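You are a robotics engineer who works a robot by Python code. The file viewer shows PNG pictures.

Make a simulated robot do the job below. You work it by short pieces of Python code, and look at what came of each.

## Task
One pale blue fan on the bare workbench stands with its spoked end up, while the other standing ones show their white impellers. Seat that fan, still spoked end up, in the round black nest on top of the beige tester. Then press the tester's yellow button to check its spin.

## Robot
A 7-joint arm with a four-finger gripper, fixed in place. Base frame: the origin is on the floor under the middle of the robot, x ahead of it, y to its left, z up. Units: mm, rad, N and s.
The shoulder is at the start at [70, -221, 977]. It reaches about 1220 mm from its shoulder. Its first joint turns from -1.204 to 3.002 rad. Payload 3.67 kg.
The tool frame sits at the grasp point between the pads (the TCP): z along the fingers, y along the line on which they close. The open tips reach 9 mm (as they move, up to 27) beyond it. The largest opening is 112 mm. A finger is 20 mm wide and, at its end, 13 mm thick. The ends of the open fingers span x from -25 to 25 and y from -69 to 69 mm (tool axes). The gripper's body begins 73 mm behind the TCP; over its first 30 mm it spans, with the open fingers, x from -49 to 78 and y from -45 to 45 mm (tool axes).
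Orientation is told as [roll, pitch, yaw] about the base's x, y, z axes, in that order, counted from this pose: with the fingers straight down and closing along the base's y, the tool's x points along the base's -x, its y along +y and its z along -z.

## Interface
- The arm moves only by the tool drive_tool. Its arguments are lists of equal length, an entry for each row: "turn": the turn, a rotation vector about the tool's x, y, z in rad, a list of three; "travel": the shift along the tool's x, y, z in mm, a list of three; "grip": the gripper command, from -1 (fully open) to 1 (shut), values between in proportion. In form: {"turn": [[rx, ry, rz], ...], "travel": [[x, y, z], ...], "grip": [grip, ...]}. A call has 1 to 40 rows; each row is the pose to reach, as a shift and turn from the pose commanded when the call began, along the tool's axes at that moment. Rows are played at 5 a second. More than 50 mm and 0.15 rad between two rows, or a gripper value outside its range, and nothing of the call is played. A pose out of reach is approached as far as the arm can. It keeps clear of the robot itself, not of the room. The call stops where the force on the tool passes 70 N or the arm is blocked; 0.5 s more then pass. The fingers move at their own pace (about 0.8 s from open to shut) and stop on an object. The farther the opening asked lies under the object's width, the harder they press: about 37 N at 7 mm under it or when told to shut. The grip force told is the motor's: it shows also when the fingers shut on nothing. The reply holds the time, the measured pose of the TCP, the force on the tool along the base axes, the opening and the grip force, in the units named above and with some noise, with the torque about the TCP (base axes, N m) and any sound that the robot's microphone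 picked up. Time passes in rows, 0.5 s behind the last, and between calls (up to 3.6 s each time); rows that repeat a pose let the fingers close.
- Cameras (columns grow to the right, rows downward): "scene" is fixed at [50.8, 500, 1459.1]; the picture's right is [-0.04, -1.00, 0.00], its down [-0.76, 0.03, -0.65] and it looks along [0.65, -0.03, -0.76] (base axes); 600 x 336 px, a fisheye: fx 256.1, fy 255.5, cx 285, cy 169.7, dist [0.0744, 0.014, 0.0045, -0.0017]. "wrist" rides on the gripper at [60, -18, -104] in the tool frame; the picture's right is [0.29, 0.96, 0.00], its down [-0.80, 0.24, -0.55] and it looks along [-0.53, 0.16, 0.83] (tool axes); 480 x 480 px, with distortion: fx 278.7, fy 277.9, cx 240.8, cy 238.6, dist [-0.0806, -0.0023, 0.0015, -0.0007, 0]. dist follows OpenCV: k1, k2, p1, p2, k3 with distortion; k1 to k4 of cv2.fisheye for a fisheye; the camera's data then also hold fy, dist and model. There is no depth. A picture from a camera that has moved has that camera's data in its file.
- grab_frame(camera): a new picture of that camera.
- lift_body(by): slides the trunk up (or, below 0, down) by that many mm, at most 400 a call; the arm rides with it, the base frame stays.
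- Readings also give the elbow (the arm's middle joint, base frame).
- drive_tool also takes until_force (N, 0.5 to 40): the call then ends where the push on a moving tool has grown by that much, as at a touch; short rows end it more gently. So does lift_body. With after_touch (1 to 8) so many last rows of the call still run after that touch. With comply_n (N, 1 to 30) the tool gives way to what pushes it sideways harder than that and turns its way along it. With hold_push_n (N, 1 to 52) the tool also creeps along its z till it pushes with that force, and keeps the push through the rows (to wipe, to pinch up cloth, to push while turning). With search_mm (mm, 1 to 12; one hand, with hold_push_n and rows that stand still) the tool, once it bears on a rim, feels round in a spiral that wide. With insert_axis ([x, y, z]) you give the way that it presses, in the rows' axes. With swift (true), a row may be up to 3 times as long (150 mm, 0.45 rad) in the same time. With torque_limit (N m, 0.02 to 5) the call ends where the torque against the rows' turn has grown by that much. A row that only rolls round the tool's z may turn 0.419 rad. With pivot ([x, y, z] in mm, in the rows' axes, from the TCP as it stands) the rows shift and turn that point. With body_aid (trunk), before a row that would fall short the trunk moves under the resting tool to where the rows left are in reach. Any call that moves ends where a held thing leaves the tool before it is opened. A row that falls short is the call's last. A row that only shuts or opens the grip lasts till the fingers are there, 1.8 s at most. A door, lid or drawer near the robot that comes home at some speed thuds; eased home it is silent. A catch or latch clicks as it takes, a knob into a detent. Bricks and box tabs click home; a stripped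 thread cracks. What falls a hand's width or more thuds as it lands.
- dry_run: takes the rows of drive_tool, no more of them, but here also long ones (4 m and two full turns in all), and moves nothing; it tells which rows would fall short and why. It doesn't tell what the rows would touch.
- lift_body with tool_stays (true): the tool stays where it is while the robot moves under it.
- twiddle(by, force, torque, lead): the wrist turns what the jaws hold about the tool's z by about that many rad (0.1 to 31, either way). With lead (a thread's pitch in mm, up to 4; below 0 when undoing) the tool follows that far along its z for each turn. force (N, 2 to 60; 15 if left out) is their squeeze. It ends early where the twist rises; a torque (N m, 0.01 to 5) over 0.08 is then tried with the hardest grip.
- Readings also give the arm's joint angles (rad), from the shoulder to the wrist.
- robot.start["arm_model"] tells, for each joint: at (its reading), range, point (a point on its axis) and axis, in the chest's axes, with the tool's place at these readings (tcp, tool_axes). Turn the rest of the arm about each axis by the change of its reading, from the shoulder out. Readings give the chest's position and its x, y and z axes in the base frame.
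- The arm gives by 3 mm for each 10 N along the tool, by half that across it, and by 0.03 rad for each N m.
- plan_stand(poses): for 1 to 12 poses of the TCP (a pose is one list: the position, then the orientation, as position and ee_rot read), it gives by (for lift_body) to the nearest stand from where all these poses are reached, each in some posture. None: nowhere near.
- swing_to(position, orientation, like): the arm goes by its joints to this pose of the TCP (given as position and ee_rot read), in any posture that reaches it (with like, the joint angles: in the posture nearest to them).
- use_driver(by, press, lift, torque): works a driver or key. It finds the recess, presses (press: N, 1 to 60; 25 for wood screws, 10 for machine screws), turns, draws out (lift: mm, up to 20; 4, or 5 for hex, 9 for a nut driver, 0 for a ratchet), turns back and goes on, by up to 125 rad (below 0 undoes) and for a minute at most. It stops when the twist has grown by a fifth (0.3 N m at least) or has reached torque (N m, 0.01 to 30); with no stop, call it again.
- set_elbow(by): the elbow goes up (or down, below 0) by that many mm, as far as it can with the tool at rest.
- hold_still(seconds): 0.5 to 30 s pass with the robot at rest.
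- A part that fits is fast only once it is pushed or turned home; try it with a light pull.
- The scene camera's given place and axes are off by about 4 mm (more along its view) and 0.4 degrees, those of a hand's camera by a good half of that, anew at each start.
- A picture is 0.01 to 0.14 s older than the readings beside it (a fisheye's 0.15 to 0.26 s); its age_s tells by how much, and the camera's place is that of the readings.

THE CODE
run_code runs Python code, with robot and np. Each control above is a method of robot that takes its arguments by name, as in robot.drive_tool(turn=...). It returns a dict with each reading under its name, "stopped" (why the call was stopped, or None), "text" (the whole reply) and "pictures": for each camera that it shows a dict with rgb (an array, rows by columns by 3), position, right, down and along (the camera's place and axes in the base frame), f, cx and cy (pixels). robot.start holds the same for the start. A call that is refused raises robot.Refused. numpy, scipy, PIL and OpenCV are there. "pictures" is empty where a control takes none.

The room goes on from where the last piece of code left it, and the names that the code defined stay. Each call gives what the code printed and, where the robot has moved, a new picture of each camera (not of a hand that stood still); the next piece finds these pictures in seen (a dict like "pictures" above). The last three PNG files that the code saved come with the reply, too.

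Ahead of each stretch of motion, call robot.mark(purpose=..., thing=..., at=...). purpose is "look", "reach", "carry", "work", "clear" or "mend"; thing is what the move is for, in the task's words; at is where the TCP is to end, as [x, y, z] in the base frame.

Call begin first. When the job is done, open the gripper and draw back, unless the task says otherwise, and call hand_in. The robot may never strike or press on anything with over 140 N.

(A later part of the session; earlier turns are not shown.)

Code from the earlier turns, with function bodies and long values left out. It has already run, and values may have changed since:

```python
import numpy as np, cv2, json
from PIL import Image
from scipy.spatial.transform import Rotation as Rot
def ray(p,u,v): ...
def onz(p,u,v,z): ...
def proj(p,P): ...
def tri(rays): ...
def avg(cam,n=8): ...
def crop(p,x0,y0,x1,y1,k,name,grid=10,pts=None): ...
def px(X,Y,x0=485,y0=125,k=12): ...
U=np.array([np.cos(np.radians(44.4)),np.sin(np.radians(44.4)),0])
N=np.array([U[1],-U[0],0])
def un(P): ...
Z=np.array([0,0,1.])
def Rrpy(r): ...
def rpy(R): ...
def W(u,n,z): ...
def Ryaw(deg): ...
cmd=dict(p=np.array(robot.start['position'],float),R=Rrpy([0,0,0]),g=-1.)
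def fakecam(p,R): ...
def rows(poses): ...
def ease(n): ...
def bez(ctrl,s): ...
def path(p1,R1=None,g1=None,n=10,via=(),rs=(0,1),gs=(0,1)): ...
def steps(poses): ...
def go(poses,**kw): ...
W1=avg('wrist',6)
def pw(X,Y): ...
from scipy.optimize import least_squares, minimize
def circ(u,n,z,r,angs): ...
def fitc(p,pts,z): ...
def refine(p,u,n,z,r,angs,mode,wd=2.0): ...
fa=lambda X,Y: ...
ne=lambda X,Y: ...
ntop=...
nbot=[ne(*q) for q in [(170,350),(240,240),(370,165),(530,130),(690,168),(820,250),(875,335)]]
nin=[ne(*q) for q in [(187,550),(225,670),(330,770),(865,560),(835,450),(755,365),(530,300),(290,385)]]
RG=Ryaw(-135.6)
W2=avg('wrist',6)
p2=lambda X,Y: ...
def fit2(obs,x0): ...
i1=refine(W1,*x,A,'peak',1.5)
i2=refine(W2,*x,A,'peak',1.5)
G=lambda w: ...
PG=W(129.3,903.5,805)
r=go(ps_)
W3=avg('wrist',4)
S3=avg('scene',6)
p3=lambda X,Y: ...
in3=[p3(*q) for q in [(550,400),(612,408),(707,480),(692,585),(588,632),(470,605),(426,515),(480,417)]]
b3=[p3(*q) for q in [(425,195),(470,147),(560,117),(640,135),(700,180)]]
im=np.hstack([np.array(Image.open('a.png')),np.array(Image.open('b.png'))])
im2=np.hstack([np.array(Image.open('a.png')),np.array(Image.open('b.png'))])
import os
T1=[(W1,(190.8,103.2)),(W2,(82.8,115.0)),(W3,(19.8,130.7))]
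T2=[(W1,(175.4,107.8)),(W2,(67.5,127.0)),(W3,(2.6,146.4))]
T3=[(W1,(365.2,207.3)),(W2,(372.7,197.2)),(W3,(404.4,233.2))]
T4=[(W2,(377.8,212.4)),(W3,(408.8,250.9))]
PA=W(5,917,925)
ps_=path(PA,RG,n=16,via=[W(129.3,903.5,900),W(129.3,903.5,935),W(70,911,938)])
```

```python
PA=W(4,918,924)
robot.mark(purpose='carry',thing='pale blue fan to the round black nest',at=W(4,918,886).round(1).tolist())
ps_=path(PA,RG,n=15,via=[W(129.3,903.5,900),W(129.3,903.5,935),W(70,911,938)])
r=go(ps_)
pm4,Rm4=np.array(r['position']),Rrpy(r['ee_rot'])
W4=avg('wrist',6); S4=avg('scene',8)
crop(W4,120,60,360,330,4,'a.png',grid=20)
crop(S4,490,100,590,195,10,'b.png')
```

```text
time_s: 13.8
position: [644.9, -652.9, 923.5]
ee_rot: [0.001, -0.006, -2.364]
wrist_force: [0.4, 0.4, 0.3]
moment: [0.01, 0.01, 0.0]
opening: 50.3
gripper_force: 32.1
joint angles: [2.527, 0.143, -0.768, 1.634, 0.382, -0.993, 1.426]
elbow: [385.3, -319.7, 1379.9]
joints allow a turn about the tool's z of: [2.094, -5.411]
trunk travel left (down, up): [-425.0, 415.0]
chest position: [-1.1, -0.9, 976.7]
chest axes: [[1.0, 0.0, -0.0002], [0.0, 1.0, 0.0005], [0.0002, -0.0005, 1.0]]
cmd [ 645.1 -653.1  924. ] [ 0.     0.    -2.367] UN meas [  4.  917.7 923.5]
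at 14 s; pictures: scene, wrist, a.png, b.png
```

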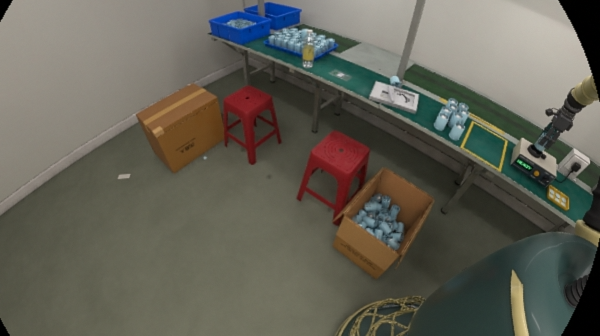

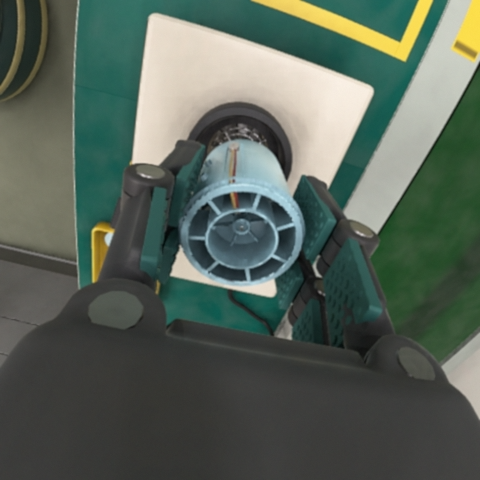

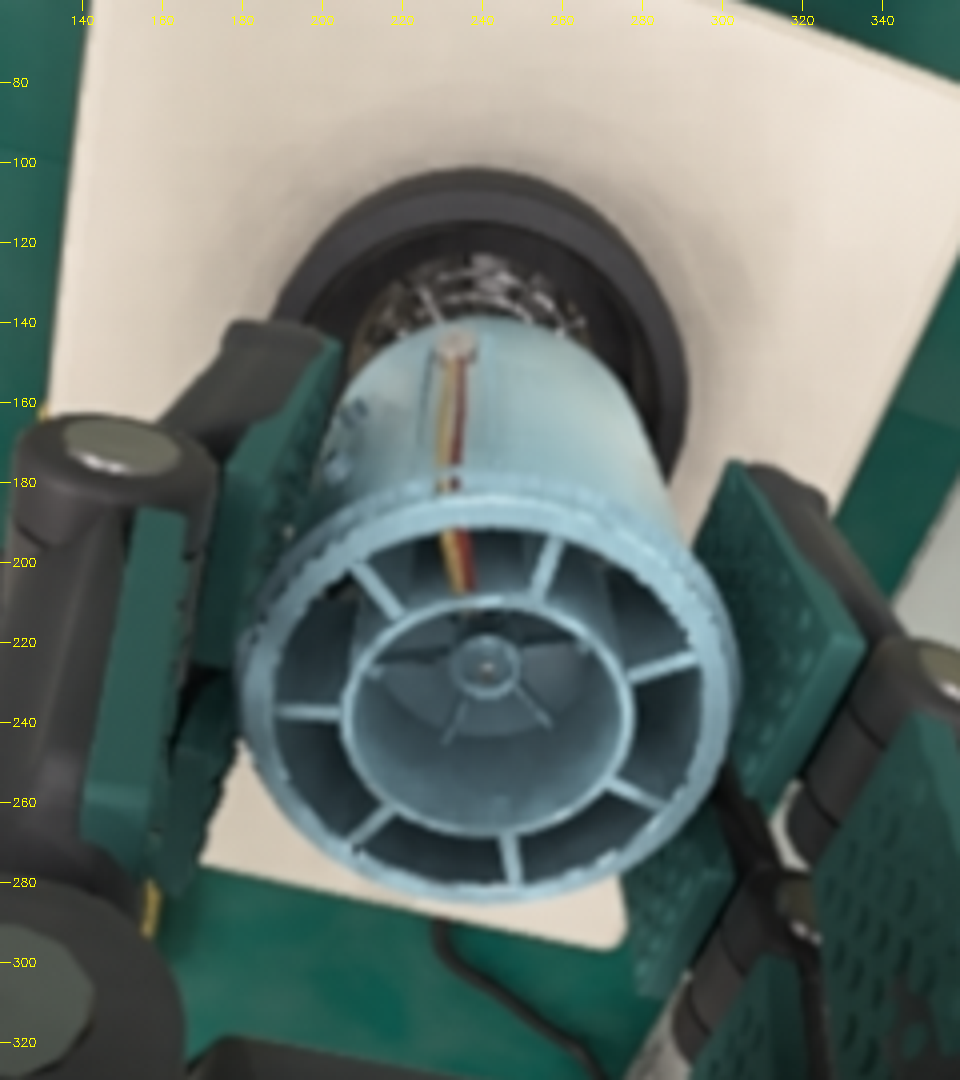

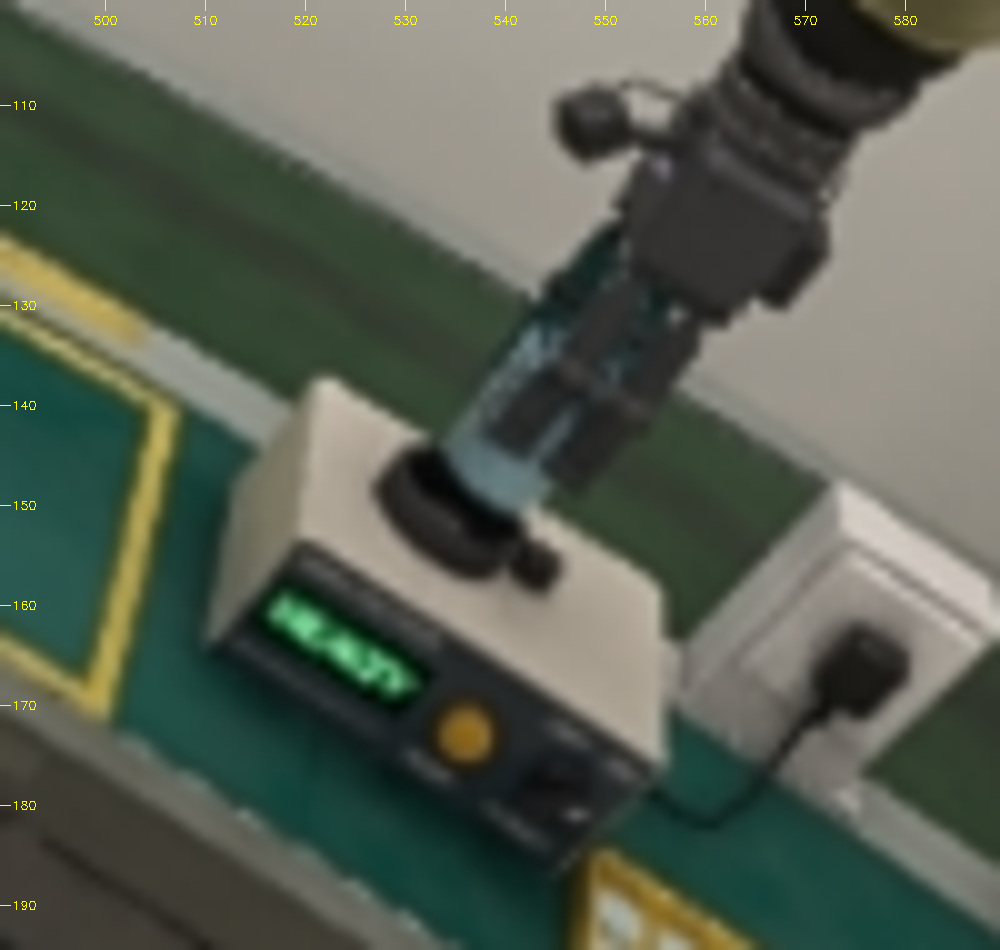

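```python
p4=lambda X,Y: px(X,Y,120,60,4)
nin4=[p4(*q) for q in [(310,318),(345,270),(400,233),(470,220),(540,233),(600,275),(645,340),(660,410)]]
nb4=[p4(*q) for q in [(275,315),(320,240),(400,182),(475,168),(550,183),(620,232),(672,310),(690,385),(675,460)]]
nt4=[p4(*q) for q in [(400,200),(475,187),(550,201),(275,318),(690,390),(672,465)]]
print('inner',fit2([(W1,nin),(W4,nin4)],[5,917,845,30]))
print('top',fit2([(W1,ntop),(W4,nt4)],[5,917,845,35]))
print('base',fit2([(W1,nbot),(W4,nb4[1:7])],[5,917,825,35]))
for z in (838,843,848): print(z,fitc(W4,nin4,z),fitc(W1,nin,z))
for z in (818,823,828): print(z,fitc(W4,nb4[1:7],z),fitc(W1,nbot,z))
# tester top corners
for a,b in [(pw(490,385),(150,12.5)),(pw(953,628),(375.5,88))]:
    X,e=tri([ray(W1,*a),ray(W4,*b)]); print('corner',un(X),np.round(e,1))
print('fan foot now',fitc(W4,[p4(*q) for q in [(345,395),(390,347),(480,317),(560,335),(620,380)]],pm4[2]-60.8))
crop(W4,175,90,305,200,8,'a.png',pts=nin4+nb4)
```

```text
inner (array([  8.2, 914.8, 849.9,  30.8]), np.float64(0.57))
top (array([  9.5, 914.3, 852.7,  34.5]), np.float64(0.45))
base (array([  9. , 914.8, 832.2,  35.3]), np.float64(0.33))
838 (array([  4.7, 915.4,  32.2]), np.float64(0.5)) (array([ -1.3, 921.6,  32.8]), np.float64(0.56))
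843 (array([  6.3, 914.9,  31.4]), np.float64(0.48)) (array([  2.6, 919.1,  32.2]), np.float64(0.6))
848 (array([  7.9, 914.5,  30.6]), np.float64(0.42)) (array([  6.5, 916.5,  31.5]), np.float64(0.6))
818 (array([  3.6, 916. ,  38.8]), np.float64(0.45)) (array([-5.000e-01,  9.213e+02,  3.690e+01]), np.float64(0.55))
823 (array([  5.1, 915.6,  37.9]), np.float64(0.43)) (array([  3. , 918.9,  36.2]), np.float64(0.55))
828 (array([  6.6, 915.2,  37. ]), np.float64(0.41)) (array([  6.6, 916.5,  35.5]), np.float64(0.51))
corner [ 76.3 840.1 827.6] [0.2 0.2]
corner [ 78.4 986.6 830.3] [0.1 0.1]
fan foot now (array([  2.7, 918.6,  25.8]), np.float64(0.16))
at 14 s; pictures: a.png
```

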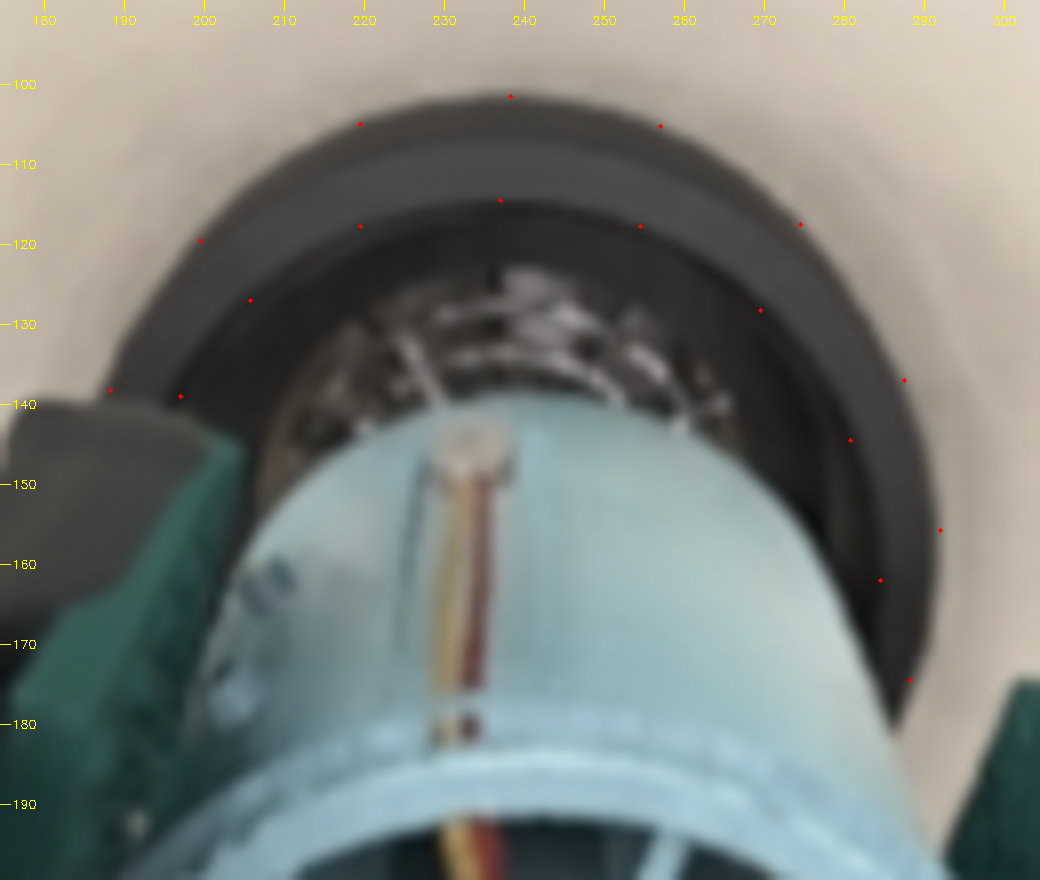

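```python
robot.mark(purpose='carry',thing='pale blue fan into the round black nest',at=W(8.8,914.3,892).round(1).tolist())
ps_=[(W(6.5,916,922.5),RG,cmd['g']),(W(8.5,914.6,919),RG,cmd['g'])]+[(W(8.8,914.3,z),RG,cmd['g']) for z in (914.5,910,905.5,901.5,898.5,896,894,892,890,888,886,884)]
r=go(ps_,until_force=4)
pm5,Rm5=np.array(r['position']),Rrpy(r['ee_rot'])
W5=avg('wrist',4); S5=avg('scene',8)
crop(W5,120,60,360,330,4,'a.png',grid=20)
crop(S5,490,100,590,195,10,'b.png')
```

```text
time_s: 17.0
position: [647.4, -649.7, 889.1]
ee_rot: [0.001, -0.006, -2.363]
wrist_force: [-0.3, 0.3, 0.9]
moment: [-0.04, -0.06, 0.0]
opening: 50.3
gripper_force: 32.5
joint angles: [2.498, 0.155, -0.745, 1.66, 0.398, -0.934, 1.419]
elbow: [398.4, -325.7, 1369.3]
joints allow a turn about the tool's z of: [2.094, -5.585]
trunk travel left (down, up): [-425.0, 415.0]
chest position: [-1.2, -0.8, 976.7]
chest axes: [[1.0, 0.0, -0.0001], [0.0, 1.0, 0.0004], [0.0001, -0.0004, 1.0]]
stopped in row 14: the force on the tool changed by as much as was asked; the commanded pose now lies on the row's line, as far along as the tool got
cmd [ 647.4 -649.7  889.1] [ 1.000e-03 -6.000e-03 -2.363e+00] UN meas [  8.  917.2 889.1]
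at 17 s; pictures: scene, wrist, a.png, b.png
```

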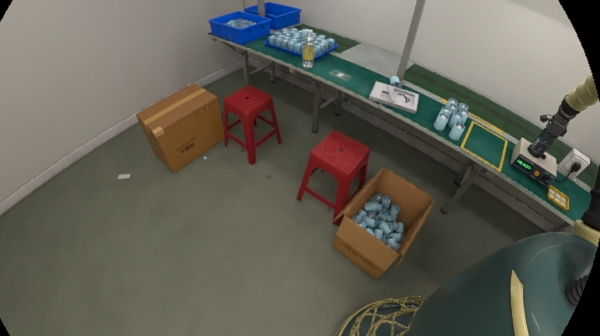

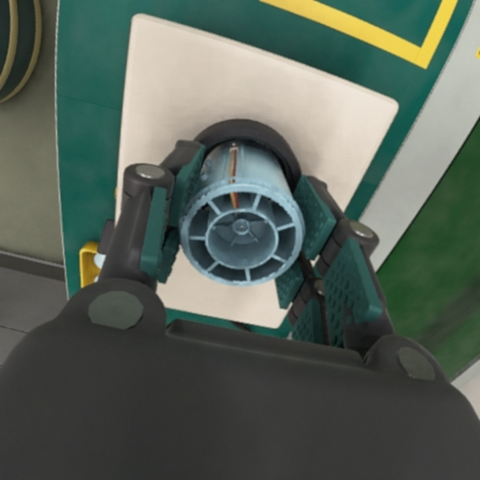

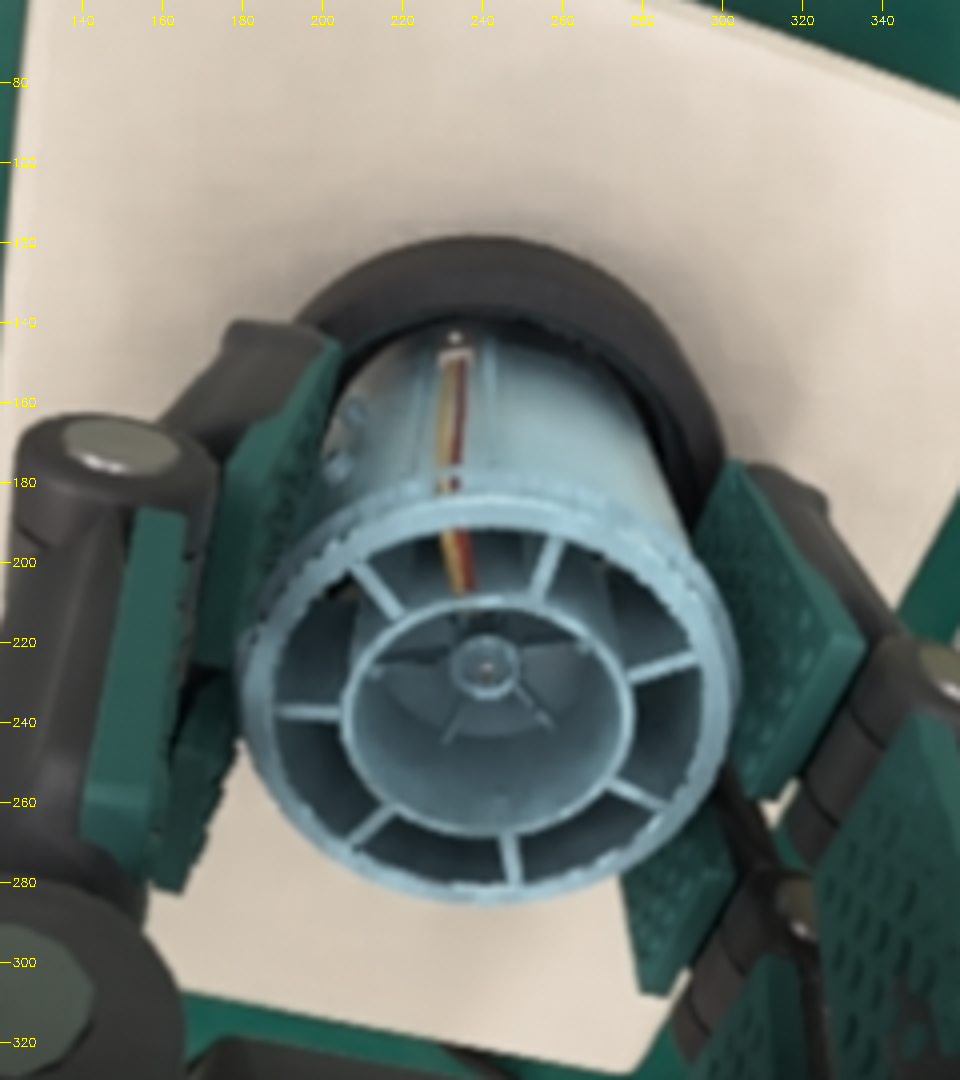

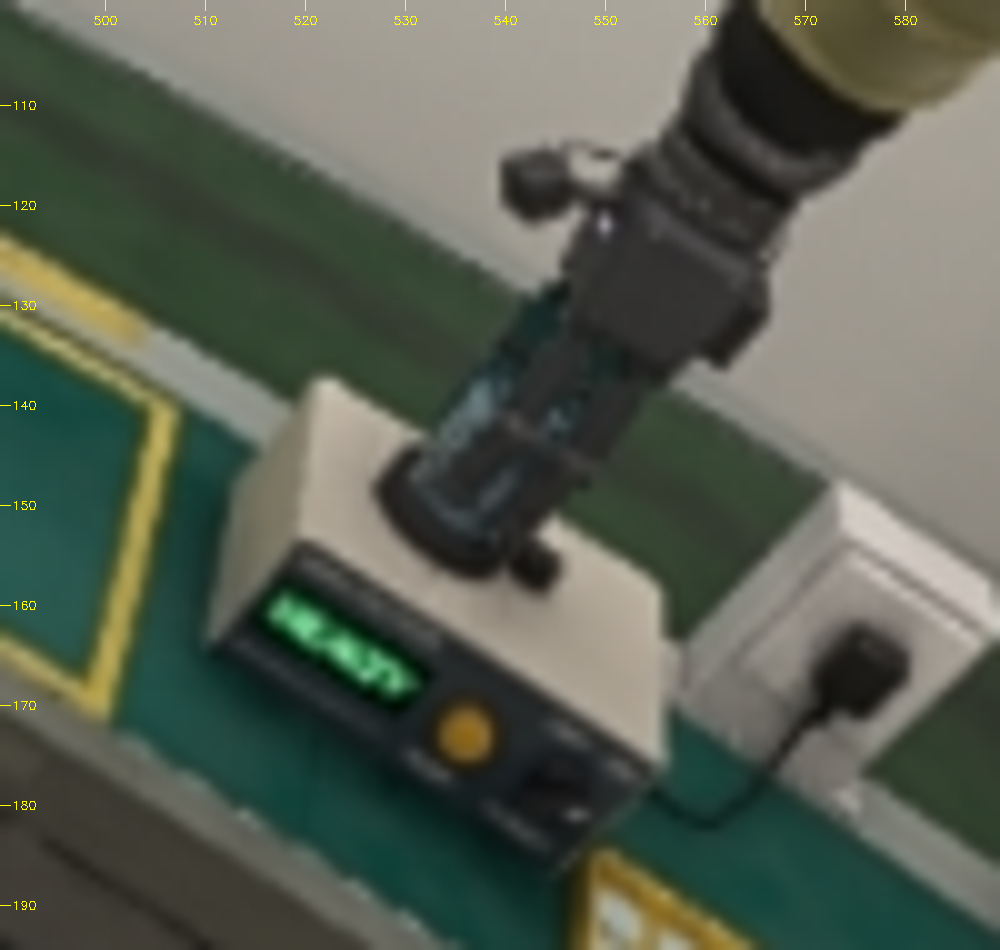

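```python
nb5=[p4(*q) for q in [(295,320),(340,278),(410,245),(480,235),(560,248),(630,292)]]
print('nest base',fit2([(W1,nbot),(W4,nb4[1:7]),(W5,nb5)],[5,917,825,35]), fitc(W5,nb5,829))
# tester corners from three views
C={'FL':[(W1,pw(490,385)),(W4,(150,12.5)),(W5,(132.5,13))],'BL':[(W1,pw(953,628)),(W4,(375.5,88)),(W5,(400,101))],'BR':[(W4,p4(622,955)),(W5,p4(635,1078))]}
K3={}
for k,T in C.items():
    X,e=tri([ray(p,*q) for p,q in T]); K3[k]=X; print(k,un(X),np.round(e,1))
# correct the scene camera on points measured by hand camera
s5=lambda X,Y: px(X,Y,490,100,10)
obs=[(K3['FL'],s5(299,538)),(K3['BL'],s5(322,373)),(K3['BR'],s5(661,585)),(W(109.6,757.5,745),s5(106,722)),(W(122.6,770.4,745),s5(84,678)),(W(124,1030,745),s5(152,415))]
def scam(x):
    c=dict(S5); M=Rot.from_rotvec(x[3:]).as_matrix(); c['position']=S5['position']+x[:3]
    for k in('right','down','along'): c[k]=M@S5[k]
    return c
f=lambda x: np.concatenate([np.concatenate([(proj(scam(x),P)[0]-q)/.4 for P,q in obs]),x[:3]/4,x[3:]/.007])
s=least_squares(f,np.zeros(6),x_scale=[1,1,1,.002,.002,.002]); print(s.x.round(4),(s.fun[:12]*.4).round(1)); SC=scam(s.x)
def onn(p,u,v,n):
    o,d=ray(p,u,v); return o+d*(n-o@N)/(d@N)
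bt=lambda X,Y: px(X,Y,135,225,12)
print('button',[ (un(X),np.round(e,1)) for X,e in [tri([ray(W1,*bt(472,345)),ray(SC,*s5(464,737))])]])
for n in (826,829,832): print(n,un(onn(SC,*s5(464,737),n)))
for z in (785,790,795): print(z,[un(onz(W1,*bt(*q),z)).tolist() for q in [(515,252),(425,440),(545,497),(640,315)]],'knob',[un(onz(W1,*bt(*q),z+4)).tolist() for q in [(265,490),(165,730),(380,540)]])
print('FR',un(onn(SC,*s5(661,770),842)),'FLbot',un(onn(SC,*s5(208,645),840)),'knob',un(onn(SC,*s5(555,790),828)))
print('tray',[un(onz(SC,*px(*q),760)).tolist() for q in [(780,720),(750,880)]])
```

```text
nest base (array([  8.4, 914.9, 832. ,  35.6]), np.float64(1.0)) (array([  6.2, 912.9,  35. ]), np.float64(0.21))
FL [ 75.4 839.6 827.5] [1.2 0.8 2. ]
BL [ 77.7 986.7 828.8] [1.  0.8 1.7]
BR [-115.7  987.7  834.7] [1.7 1.7]
[-1.5726e+00  6.3740e-01 -2.9593e+00 -1.0000e-04  9.0000e-03  7.6000e-03] [-0.2 -0.  -0.3  0.4 -0.1 -0.6 -0.  -0.2  0.2  1.1  0.4 -0.6]
button [(array([-40.1, 831. , 793.4]), array([0.5, 0.5]))]
826 [-38.6 826.  796.6]
829 [-39.7 829.  794.9]
832 [-40.8 832.  793.1]
785 [[-32.1, 831.0, 785.0], [-60.9, 832.5, 785.0], [-61.5, 847.3, 785.0], [-32.9, 846.1, 785.0]] knob [[-73.4, 819.2, 789.0], [-113.8, 821.9, 789.0], [-73.5, 833.1, 789.0]]
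790 [[-28.4, 830.4, 790.0], [-56.7, 831.9, 790.0], [-57.4, 846.5, 790.0], [-29.2, 845.3, 790.0]] knob [[-68.9, 818.8, 794.0], [-108.7, 821.5, 794.0], [-69.0, 832.5, 794.0]]
795 [[-24.7, 829.9, 795.0], [-52.5, 831.3, 795.0], [-53.2, 845.7, 795.0], [-25.5, 844.4, 795.0]] knob [[-64.4, 818.5, 799.0], [-103.5, 821.1, 799.0], [-64.6, 831.9, 799.0]]
FR [-121.4  842.   828.8] FLbot [ 74.8 840.  755.9] knob [-87.2 828.  798.7]
tray [[-142.7, 873.5, 760.0], [-134.0, 767.7, 760.0]]
at 17 s; pictures: none, as the robot has not moved
```

```python
E=dict(W5); E['rgb']=np.clip(255*(W5['rgb']/255.)**.5*1.6-70,0,255).astype(np.uint8)
crop(E,180,105,320,215,8,'a.png')
E4=dict(W4); E4['rgb']=np.clip(255*(W4['rgb']/255.)**.5*1.6-70,0,255).astype(np.uint8)
crop(E4,180,95,320,205,8,'b.png')
print(un(W5['position']),un(W4['position']),un(pm5),un(pm4))
print(W5['along'],W4['along'],W3['along'])
```

```text
[ 67.8 895.4 993. ] [  66.3  898.8 1027.7] [  8.  917.2 889.1] [  4.  917.7 923.5]
[-0.2669 -0.4887 -0.8306] [-0.2666 -0.489  -0.8306] [-0.2677 -0.4886 -0.8305]
at 17 s; pictures: a.png, b.png
```

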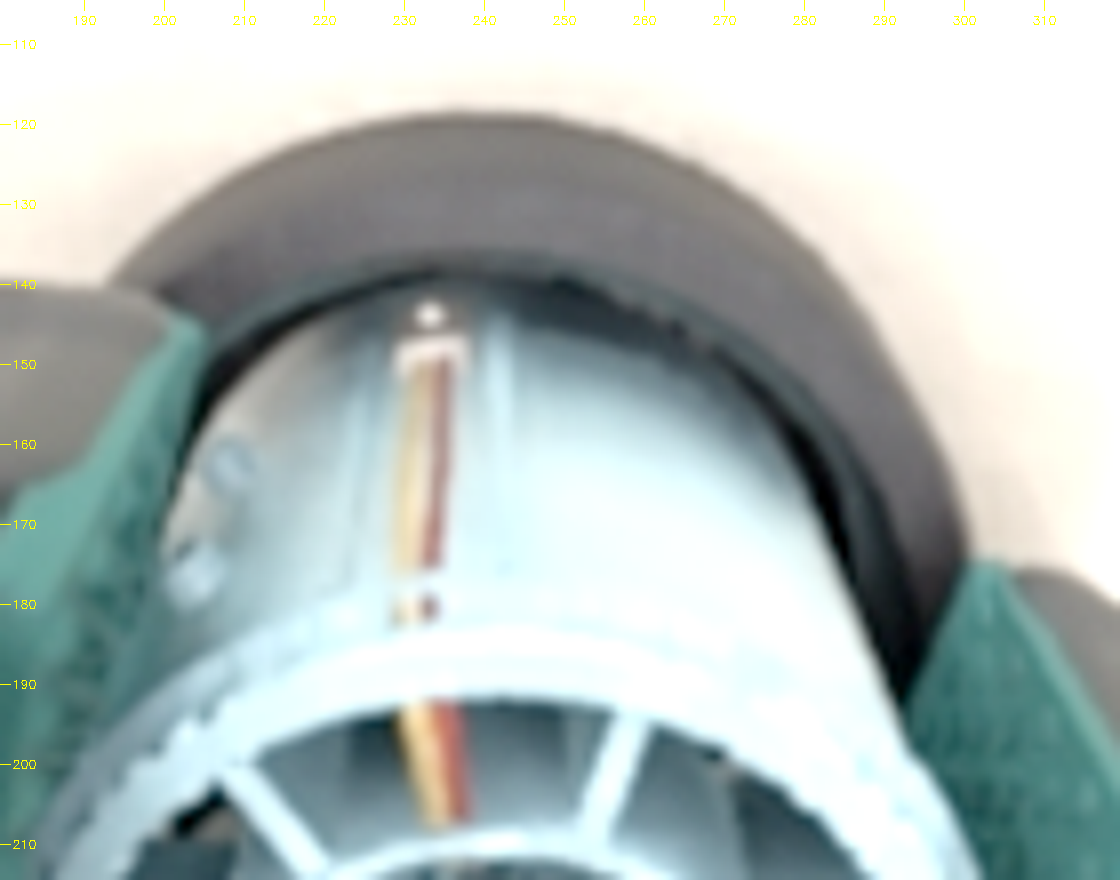

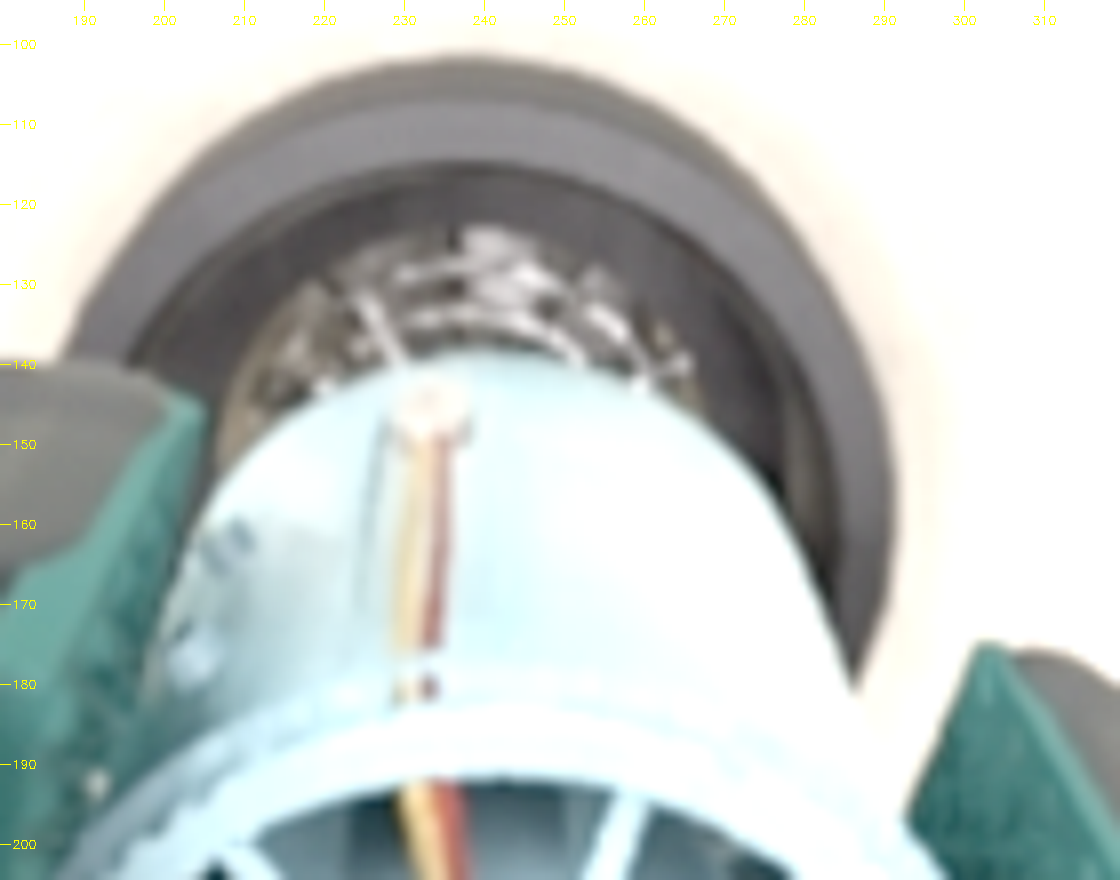

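```python
e5=lambda X,Y: px(X,Y,180,105,8)
nin5=[e5(*q) for q in [(210,335),(300,280),(430,250),(560,262),(700,310),(810,390),(890,500),(925,610)]]
print('rim',fit2([(W1,nin),(W4,nin4),(W5,nin5)],[5,917,845,30]),[fitc(W5,nin5,z) for z in (846,850)])
print('fan top',fitc(W5,in3,889.1+7),'fan foot',fitc(W5,b3,828.5))
def Rtilt(deg): # fingers swing from straight down toward +N
    ax=np.cross(-Z,N); return Rot.from_rotvec(ax*np.radians(deg)).as_matrix()@RG
TH=55; RB=Rtilt(TH); print(un(RB[:,2]*100),un(RB[:,1]*100),un(RB[:,0]*100))
BTN=W(-41,830.5,793.5)
tipc=np.array([-13,8,26.5])   # contact spot on the shut fingers, tool axes
PB=BTN-RB@tipc; print('TCP at touch',un(PB),PB)
print(robot.dry_run(**rows([(W(8,915,950),RG,0),(W(-10,800,930),Rtilt(30),0),(PB-35*N,RB,0),(PB+8*N,RB,0)]))['text'])
for nm,t in dict(body1=(78,-45,-73),body2=(-49,-45,-73),knuckle=(25,-45,-35),tipl=(25,-13,27),tipu=(-25,13,27),cam=(60,-18,-104),wrist=(0,0,-221)).items(): print(nm,un(PB+RB@np.array(t)))
```

```text
rim (array([  7.8, 914.6, 849.9,  30.4]), np.float64(1.03)) [(array([  3.1, 914. ,  32.5]), np.float64(0.29)), (array([  4.9, 913.5,  31.5]), np.float64(0.26))]
fan top (array([  4.7, 915. ,  15.2]), np.float64(0.54)) fan foot (array([  4.6, 915. ,  25.6]), np.float64(0.21))
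[  0.   81.9 -57.4] [ 0.  57.4 81.9] [100.  -0.  -0.]
TCP at touch [-28.  804.2 802.1] [ 542.66672365 -594.17225988  802.14655921]
every row is in reach
body1 [ 50.  718.6 807.2]
body2 [-77.  718.6 807.2]
knuckle [ -3.  749.7 785.4]
tipl [ -3.  818.9 776. ]
tipu [-53.  833.8 797.3]
cam [ 32.  708.7 847.1]
wrist [-28.  623.2 928.9]
at 17 s; pictures: scene, wrist
```

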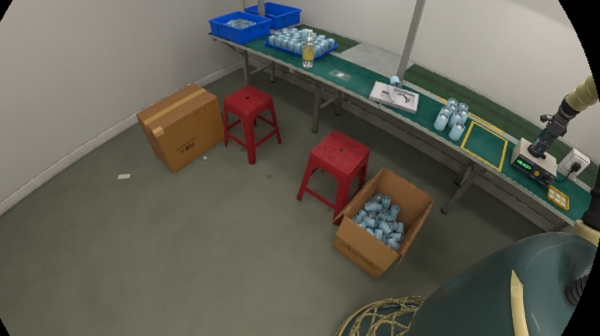

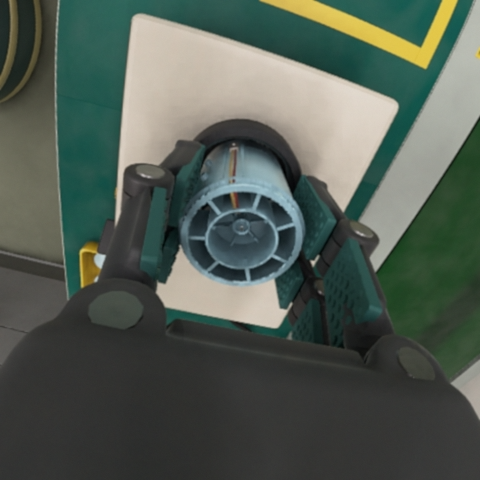

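```python
cmd['p']=W(8.8,914.3,889.1); cmd['R']=RG.copy()
PC=W(8.8,914.3,944)
robot.mark(purpose='clear',thing='pale blue fan in the nest',at=PC.round(1).tolist())
p0=cmd['p'].copy()
ps_=[(p0,RG,G(74))]+[(p0+(PC-p0)*s,RG,G(74)) for s in ease(6)]
r=go(ps_)
W6=avg('wrist',4); S6=avg('scene',8)
crop(W6,100,60,360,300,4,'a.png',grid=20)
crop(S6,490,100,590,195,10,'b.png')
```

```text
time_s: 19.0
position: [646.3, -649.2, 944.9]
ee_rot: [0.001, -0.006, -2.363]
wrist_force: [0.0, -0.2, 0.5]
moment: [0.01, 0.0, 0.0]
opening: 73.7
gripper_force: 0.1
joint angles: [2.545, 0.126, -0.775, 1.627, 0.379, -1.023, 1.433]
elbow: [378.3, -313.8, 1385.8]
joints allow a turn about the tool's z of: [2.094, -5.411]
trunk travel left (down, up): [-425.0, 415.0]
chest position: [-1.1, -0.9, 976.7]
chest axes: [[1.0, 0.0, -0.0002], [0.0, 1.0, 0.0005], [0.0002, -0.0005, 1.0]]
cmd [ 646.  -647.1  944. ] [ 0.     0.    -2.367] UN meas [  7.5 916.  944.9]
at 19 s; pictures: scene, wrist, a.png, b.png
```

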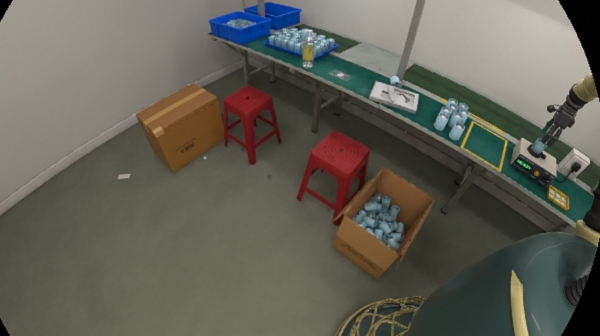

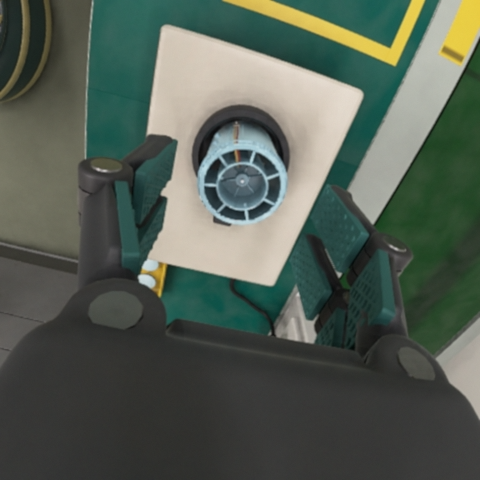

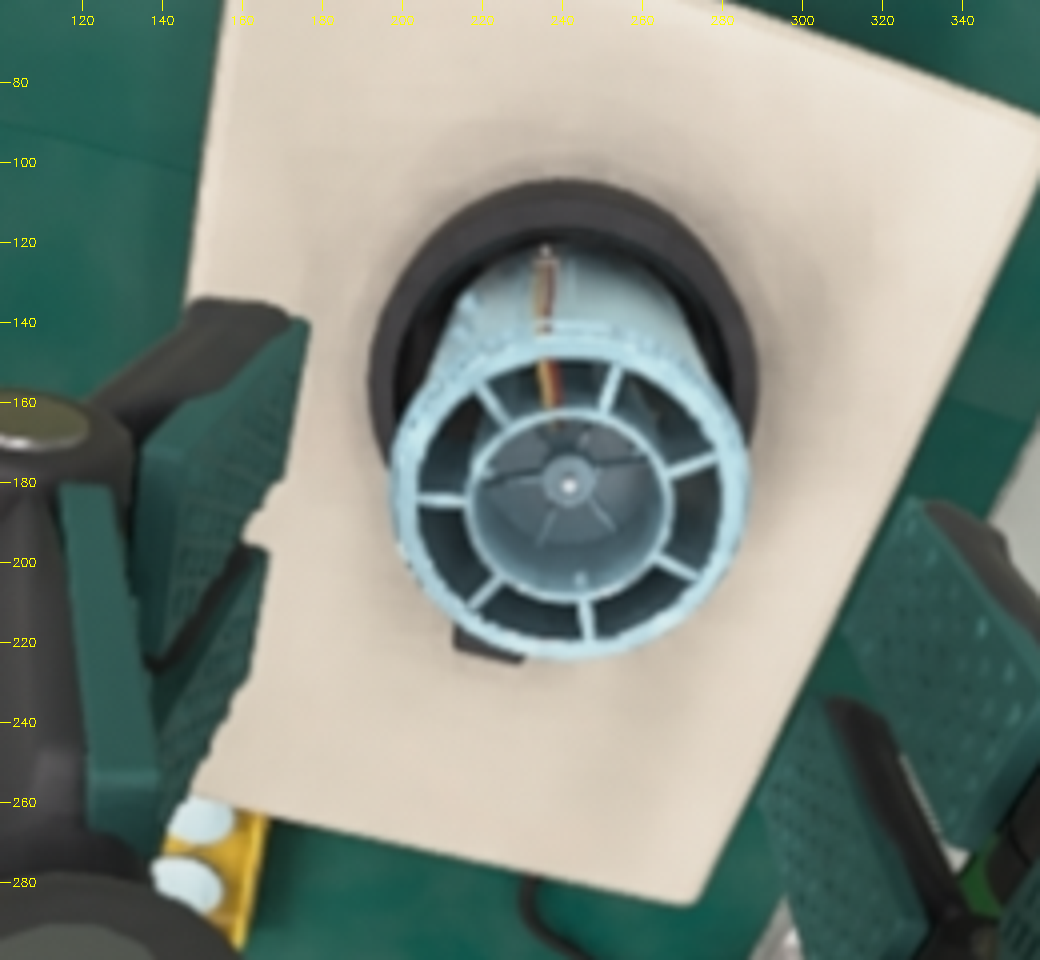

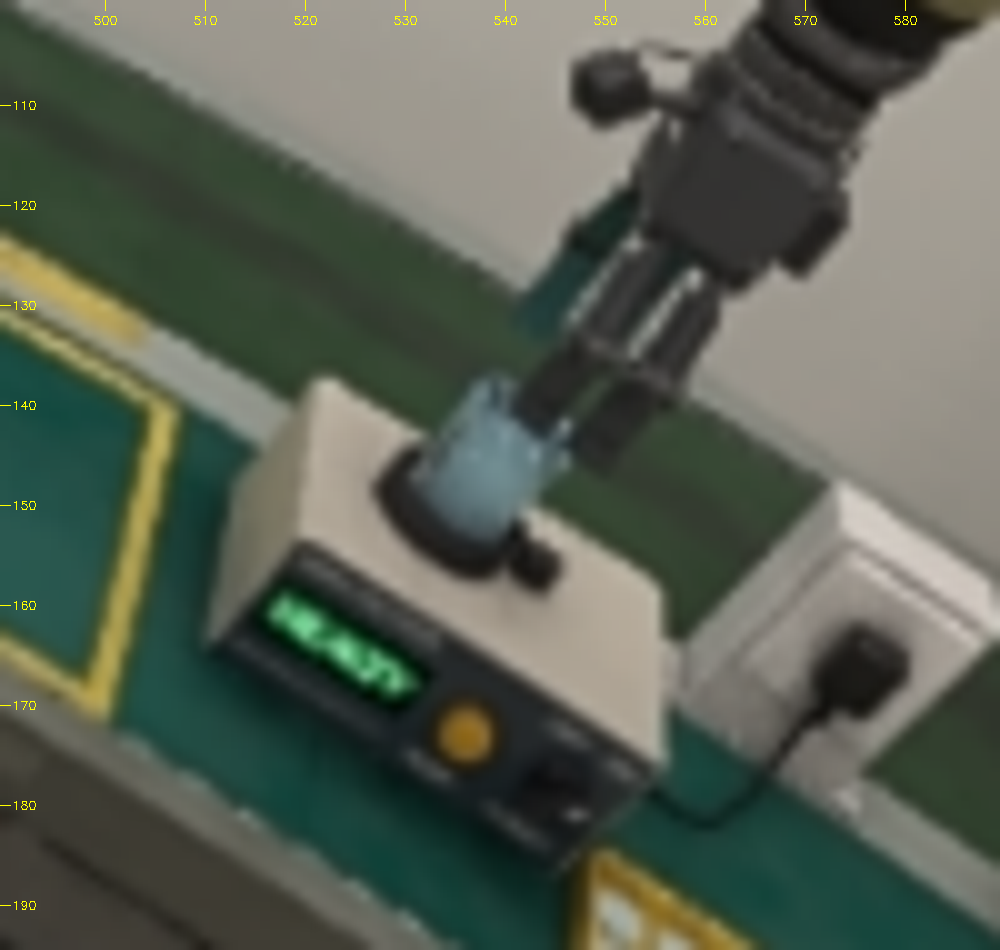

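```python
PP=PB-22*N
ps_=path(PP,RB,g1=1.0,n=18,via=[W(0,830,955),W(-28,745,880),W(-28,750,812)],rs=(0,.85),gs=(0.05,.6))
print(steps(ps_))
def handpts(g):
    w=(1-g)*56.1; pts=[]
    for x in (-25,0,25):
        for sg in(-1,1):
            pts+= [(x,sg*w/2,27),(x,sg*(w/2+13),27),(x,sg*(w/2+16),0),(x,sg*(w/2+28),-15),(x,sg*max(45,w/2+25),-45)]
    pts+=[(x,y,z) for x in(-49,78) for y in(-45,45) for z in(-73,-103)]
    return np.array(pts,float)
boxes=dict(bench=([-600,740,600],[600,1100,746]),tester=([-124,838,745],[79,990,831]),fan=([-20,887,830],[35,942,899]),nest=([-55,878,830],[45,951,852]),knob=([-112,817,780],[-64,842,818]),tray=([-250,760,745],[-130,880,775]))
B=np.stack([U,N,Z])
for p,R,g in ps_:
    Q=(p+handpts(g)@R.T)@B.T
    print(un(p),round(g,2),{k:int(np.linalg.norm(np.maximum(0,np.maximum(np.array(a)-Q,Q-np.array(b))),axis=1).min()) for k,(a,b) in boxes.items()})
print(robot.dry_run(**rows(ps_))['text'])
```

```text
(np.float64(24.689651819579964), 0.0958883558932863)
[  8.5 911.5 944.3] -0.32 {'bench': 170, 'tester': 85, 'fan': 19, 'nest': 65, 'knob': 111, 'tray': 181}
[  7.6 903.4 944.9] -0.32 {'bench': 170, 'tester': 85, 'fan': 20, 'nest': 65, 'knob': 109, 'tray': 180}
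[  5.8 890.6 944.7] -0.27 {'bench': 167, 'tester': 82, 'fan': 21, 'nest': 66, 'knob': 105, 'tray': 177}
[  3.1 873.9 942.4] -0.15 {'bench': 163, 'tester': 78, 'fan': 21, 'nest': 67, 'knob': 100, 'tray': 172}
[-5.000e-01  8.543e+02  9.369e+02] 0.0 {'bench': 156, 'tester': 73, 'fan': 17, 'nest': 64, 'knob': 92, 'tray': 164}
[ -4.8 833.5 927.7] 0.17 {'bench': 145, 'tester': 67, 'fan': 17, 'nest': 58, 'knob': 81, 'tray': 153}
[ -9.6 813.2 914.7] 0.36 {'bench': 132, 'tester': 60, 'fan': 35, 'nest': 55, 'knob': 70, 'tray': 140}
[-14.4 795.  898.7] 0.56 {'bench': 117, 'tester': 53, 'fan': 57, 'nest': 58, 'knob': 60, 'tray': 126}
[-18.7 780.4 880.9] 0.76 {'bench': 101, 'tester': 46, 'fan': 75, 'nest': 68, 'knob': 50, 'tray': 112}
[-22.2 770.3 862.7] 0.96 {'bench': 86, 'tester': 44, 'fan': 89, 'nest': 80, 'knob': 40, 'tray': 100}
[-24.8 764.8 845.8] 1.0 {'bench': 71, 'tester': 45, 'fan': 94, 'nest': 85, 'knob': 32, 'tray': 90}
[-26.5 763.5 831.2] 1.0 {'bench': 57, 'tester': 45, 'fan': 94, 'nest': 86, 'knob': 28, 'tray': 83}
[-27.4 765.4 819.8] 1.0 {'bench': 47, 'tester': 43, 'fan': 93, 'nest': 84, 'knob': 25, 'tray': 79}
[-27.8 769.4 811.7] 1.0 {'bench': 39, 'tester': 39, 'fan': 91, 'nest': 82, 'knob': 21, 'tray': 77}
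[-28.  774.  806.6] 1.0 {'bench': 34, 'tester': 34, 'fan': 88, 'nest': 79, 'knob': 17, 'tray': 77}
[-28.  778.2 803.8] 1.0 {'bench': 31, 'tester': 30, 'fan': 85, 'nest': 76, 'knob': 14, 'tray': 77}
[-28.  781.2 802.5] 1.0 {'bench': 30, 'tester': 27, 'fan': 82, 'nest': 74, 'knob': 12, 'tray': 77}
[-28.  782.2 802.1] 1.0 {'bench': 30, 'tester': 26, 'fan': 82, 'nest': 73, 'knob': 12, 'tray': 77}
every row is in reach
at 19 s; pictures: scene, wrist
```

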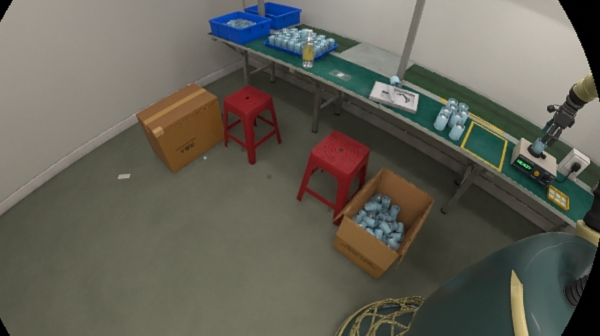

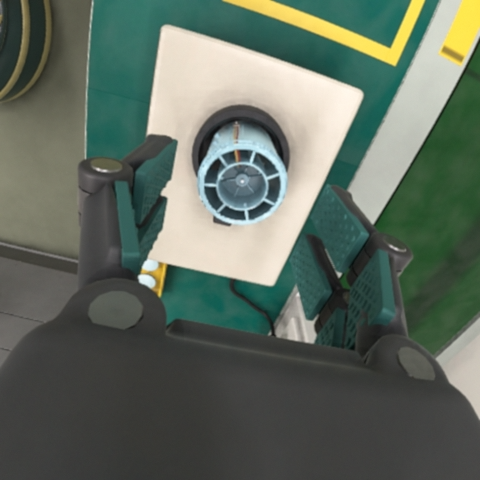

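```python
robot.mark(purpose='reach',thing="tester's yellow button",at=PP.round(1).tolist())
ps_=path(PP,RB,g1=1.0,n=17,via=[W(0,830,966),W(-28,745,880),W(-28,750,812)],rs=(0,.85),gs=(0.05,.6))
r=go(ps_)
pm7,Rm7=np.array(r['position']),Rrpy(r['ee_rot'])
W7=avg('wrist',4); S7=avg('scene',8)
a=np.radians(np.arange(0,360,20)); ring=[BTN+14*(np.cos(t)*U+np.sin(t)*Z) for t in a]
crop(W7,130,100,400,340,4,'a.png',grid=20,pts=proj(W7,ring))
crop(S7,480,110,590,205,10,'b.png')
```

```text
time_s: 22.7
position: [526.8, -580.2, 802.5]
ee_rot: [0.961, -0.002, -2.369]
wrist_force: [-1.0, -0.4, 0.2]
moment: [-0.02, 0.0, -0.01]
opening: 0.2
gripper_force: 29.6
joint angles: [2.752, 0.433, -0.489, 2.463, 0.312, 0.878, 1.328]
elbow: [277.7, -453.5, 1394.7]
joints allow a turn about the tool's z of: [2.094, -5.934]
trunk travel left (down, up): [-425.0, 415.0]
chest position: [-1.2, -0.8, 976.3]
chest axes: [[1.0, 0.0, -0.0001], [0.0, 1.0, 0.0004], [0.0001, -0.0004, 1.0]]
cmd [ 527.3 -578.5  802.1] [ 0.96   0.    -2.367] UN meas [-29.6 783.1 802.5]
at 23 s; pictures: scene, wrist, a.png, b.png
```

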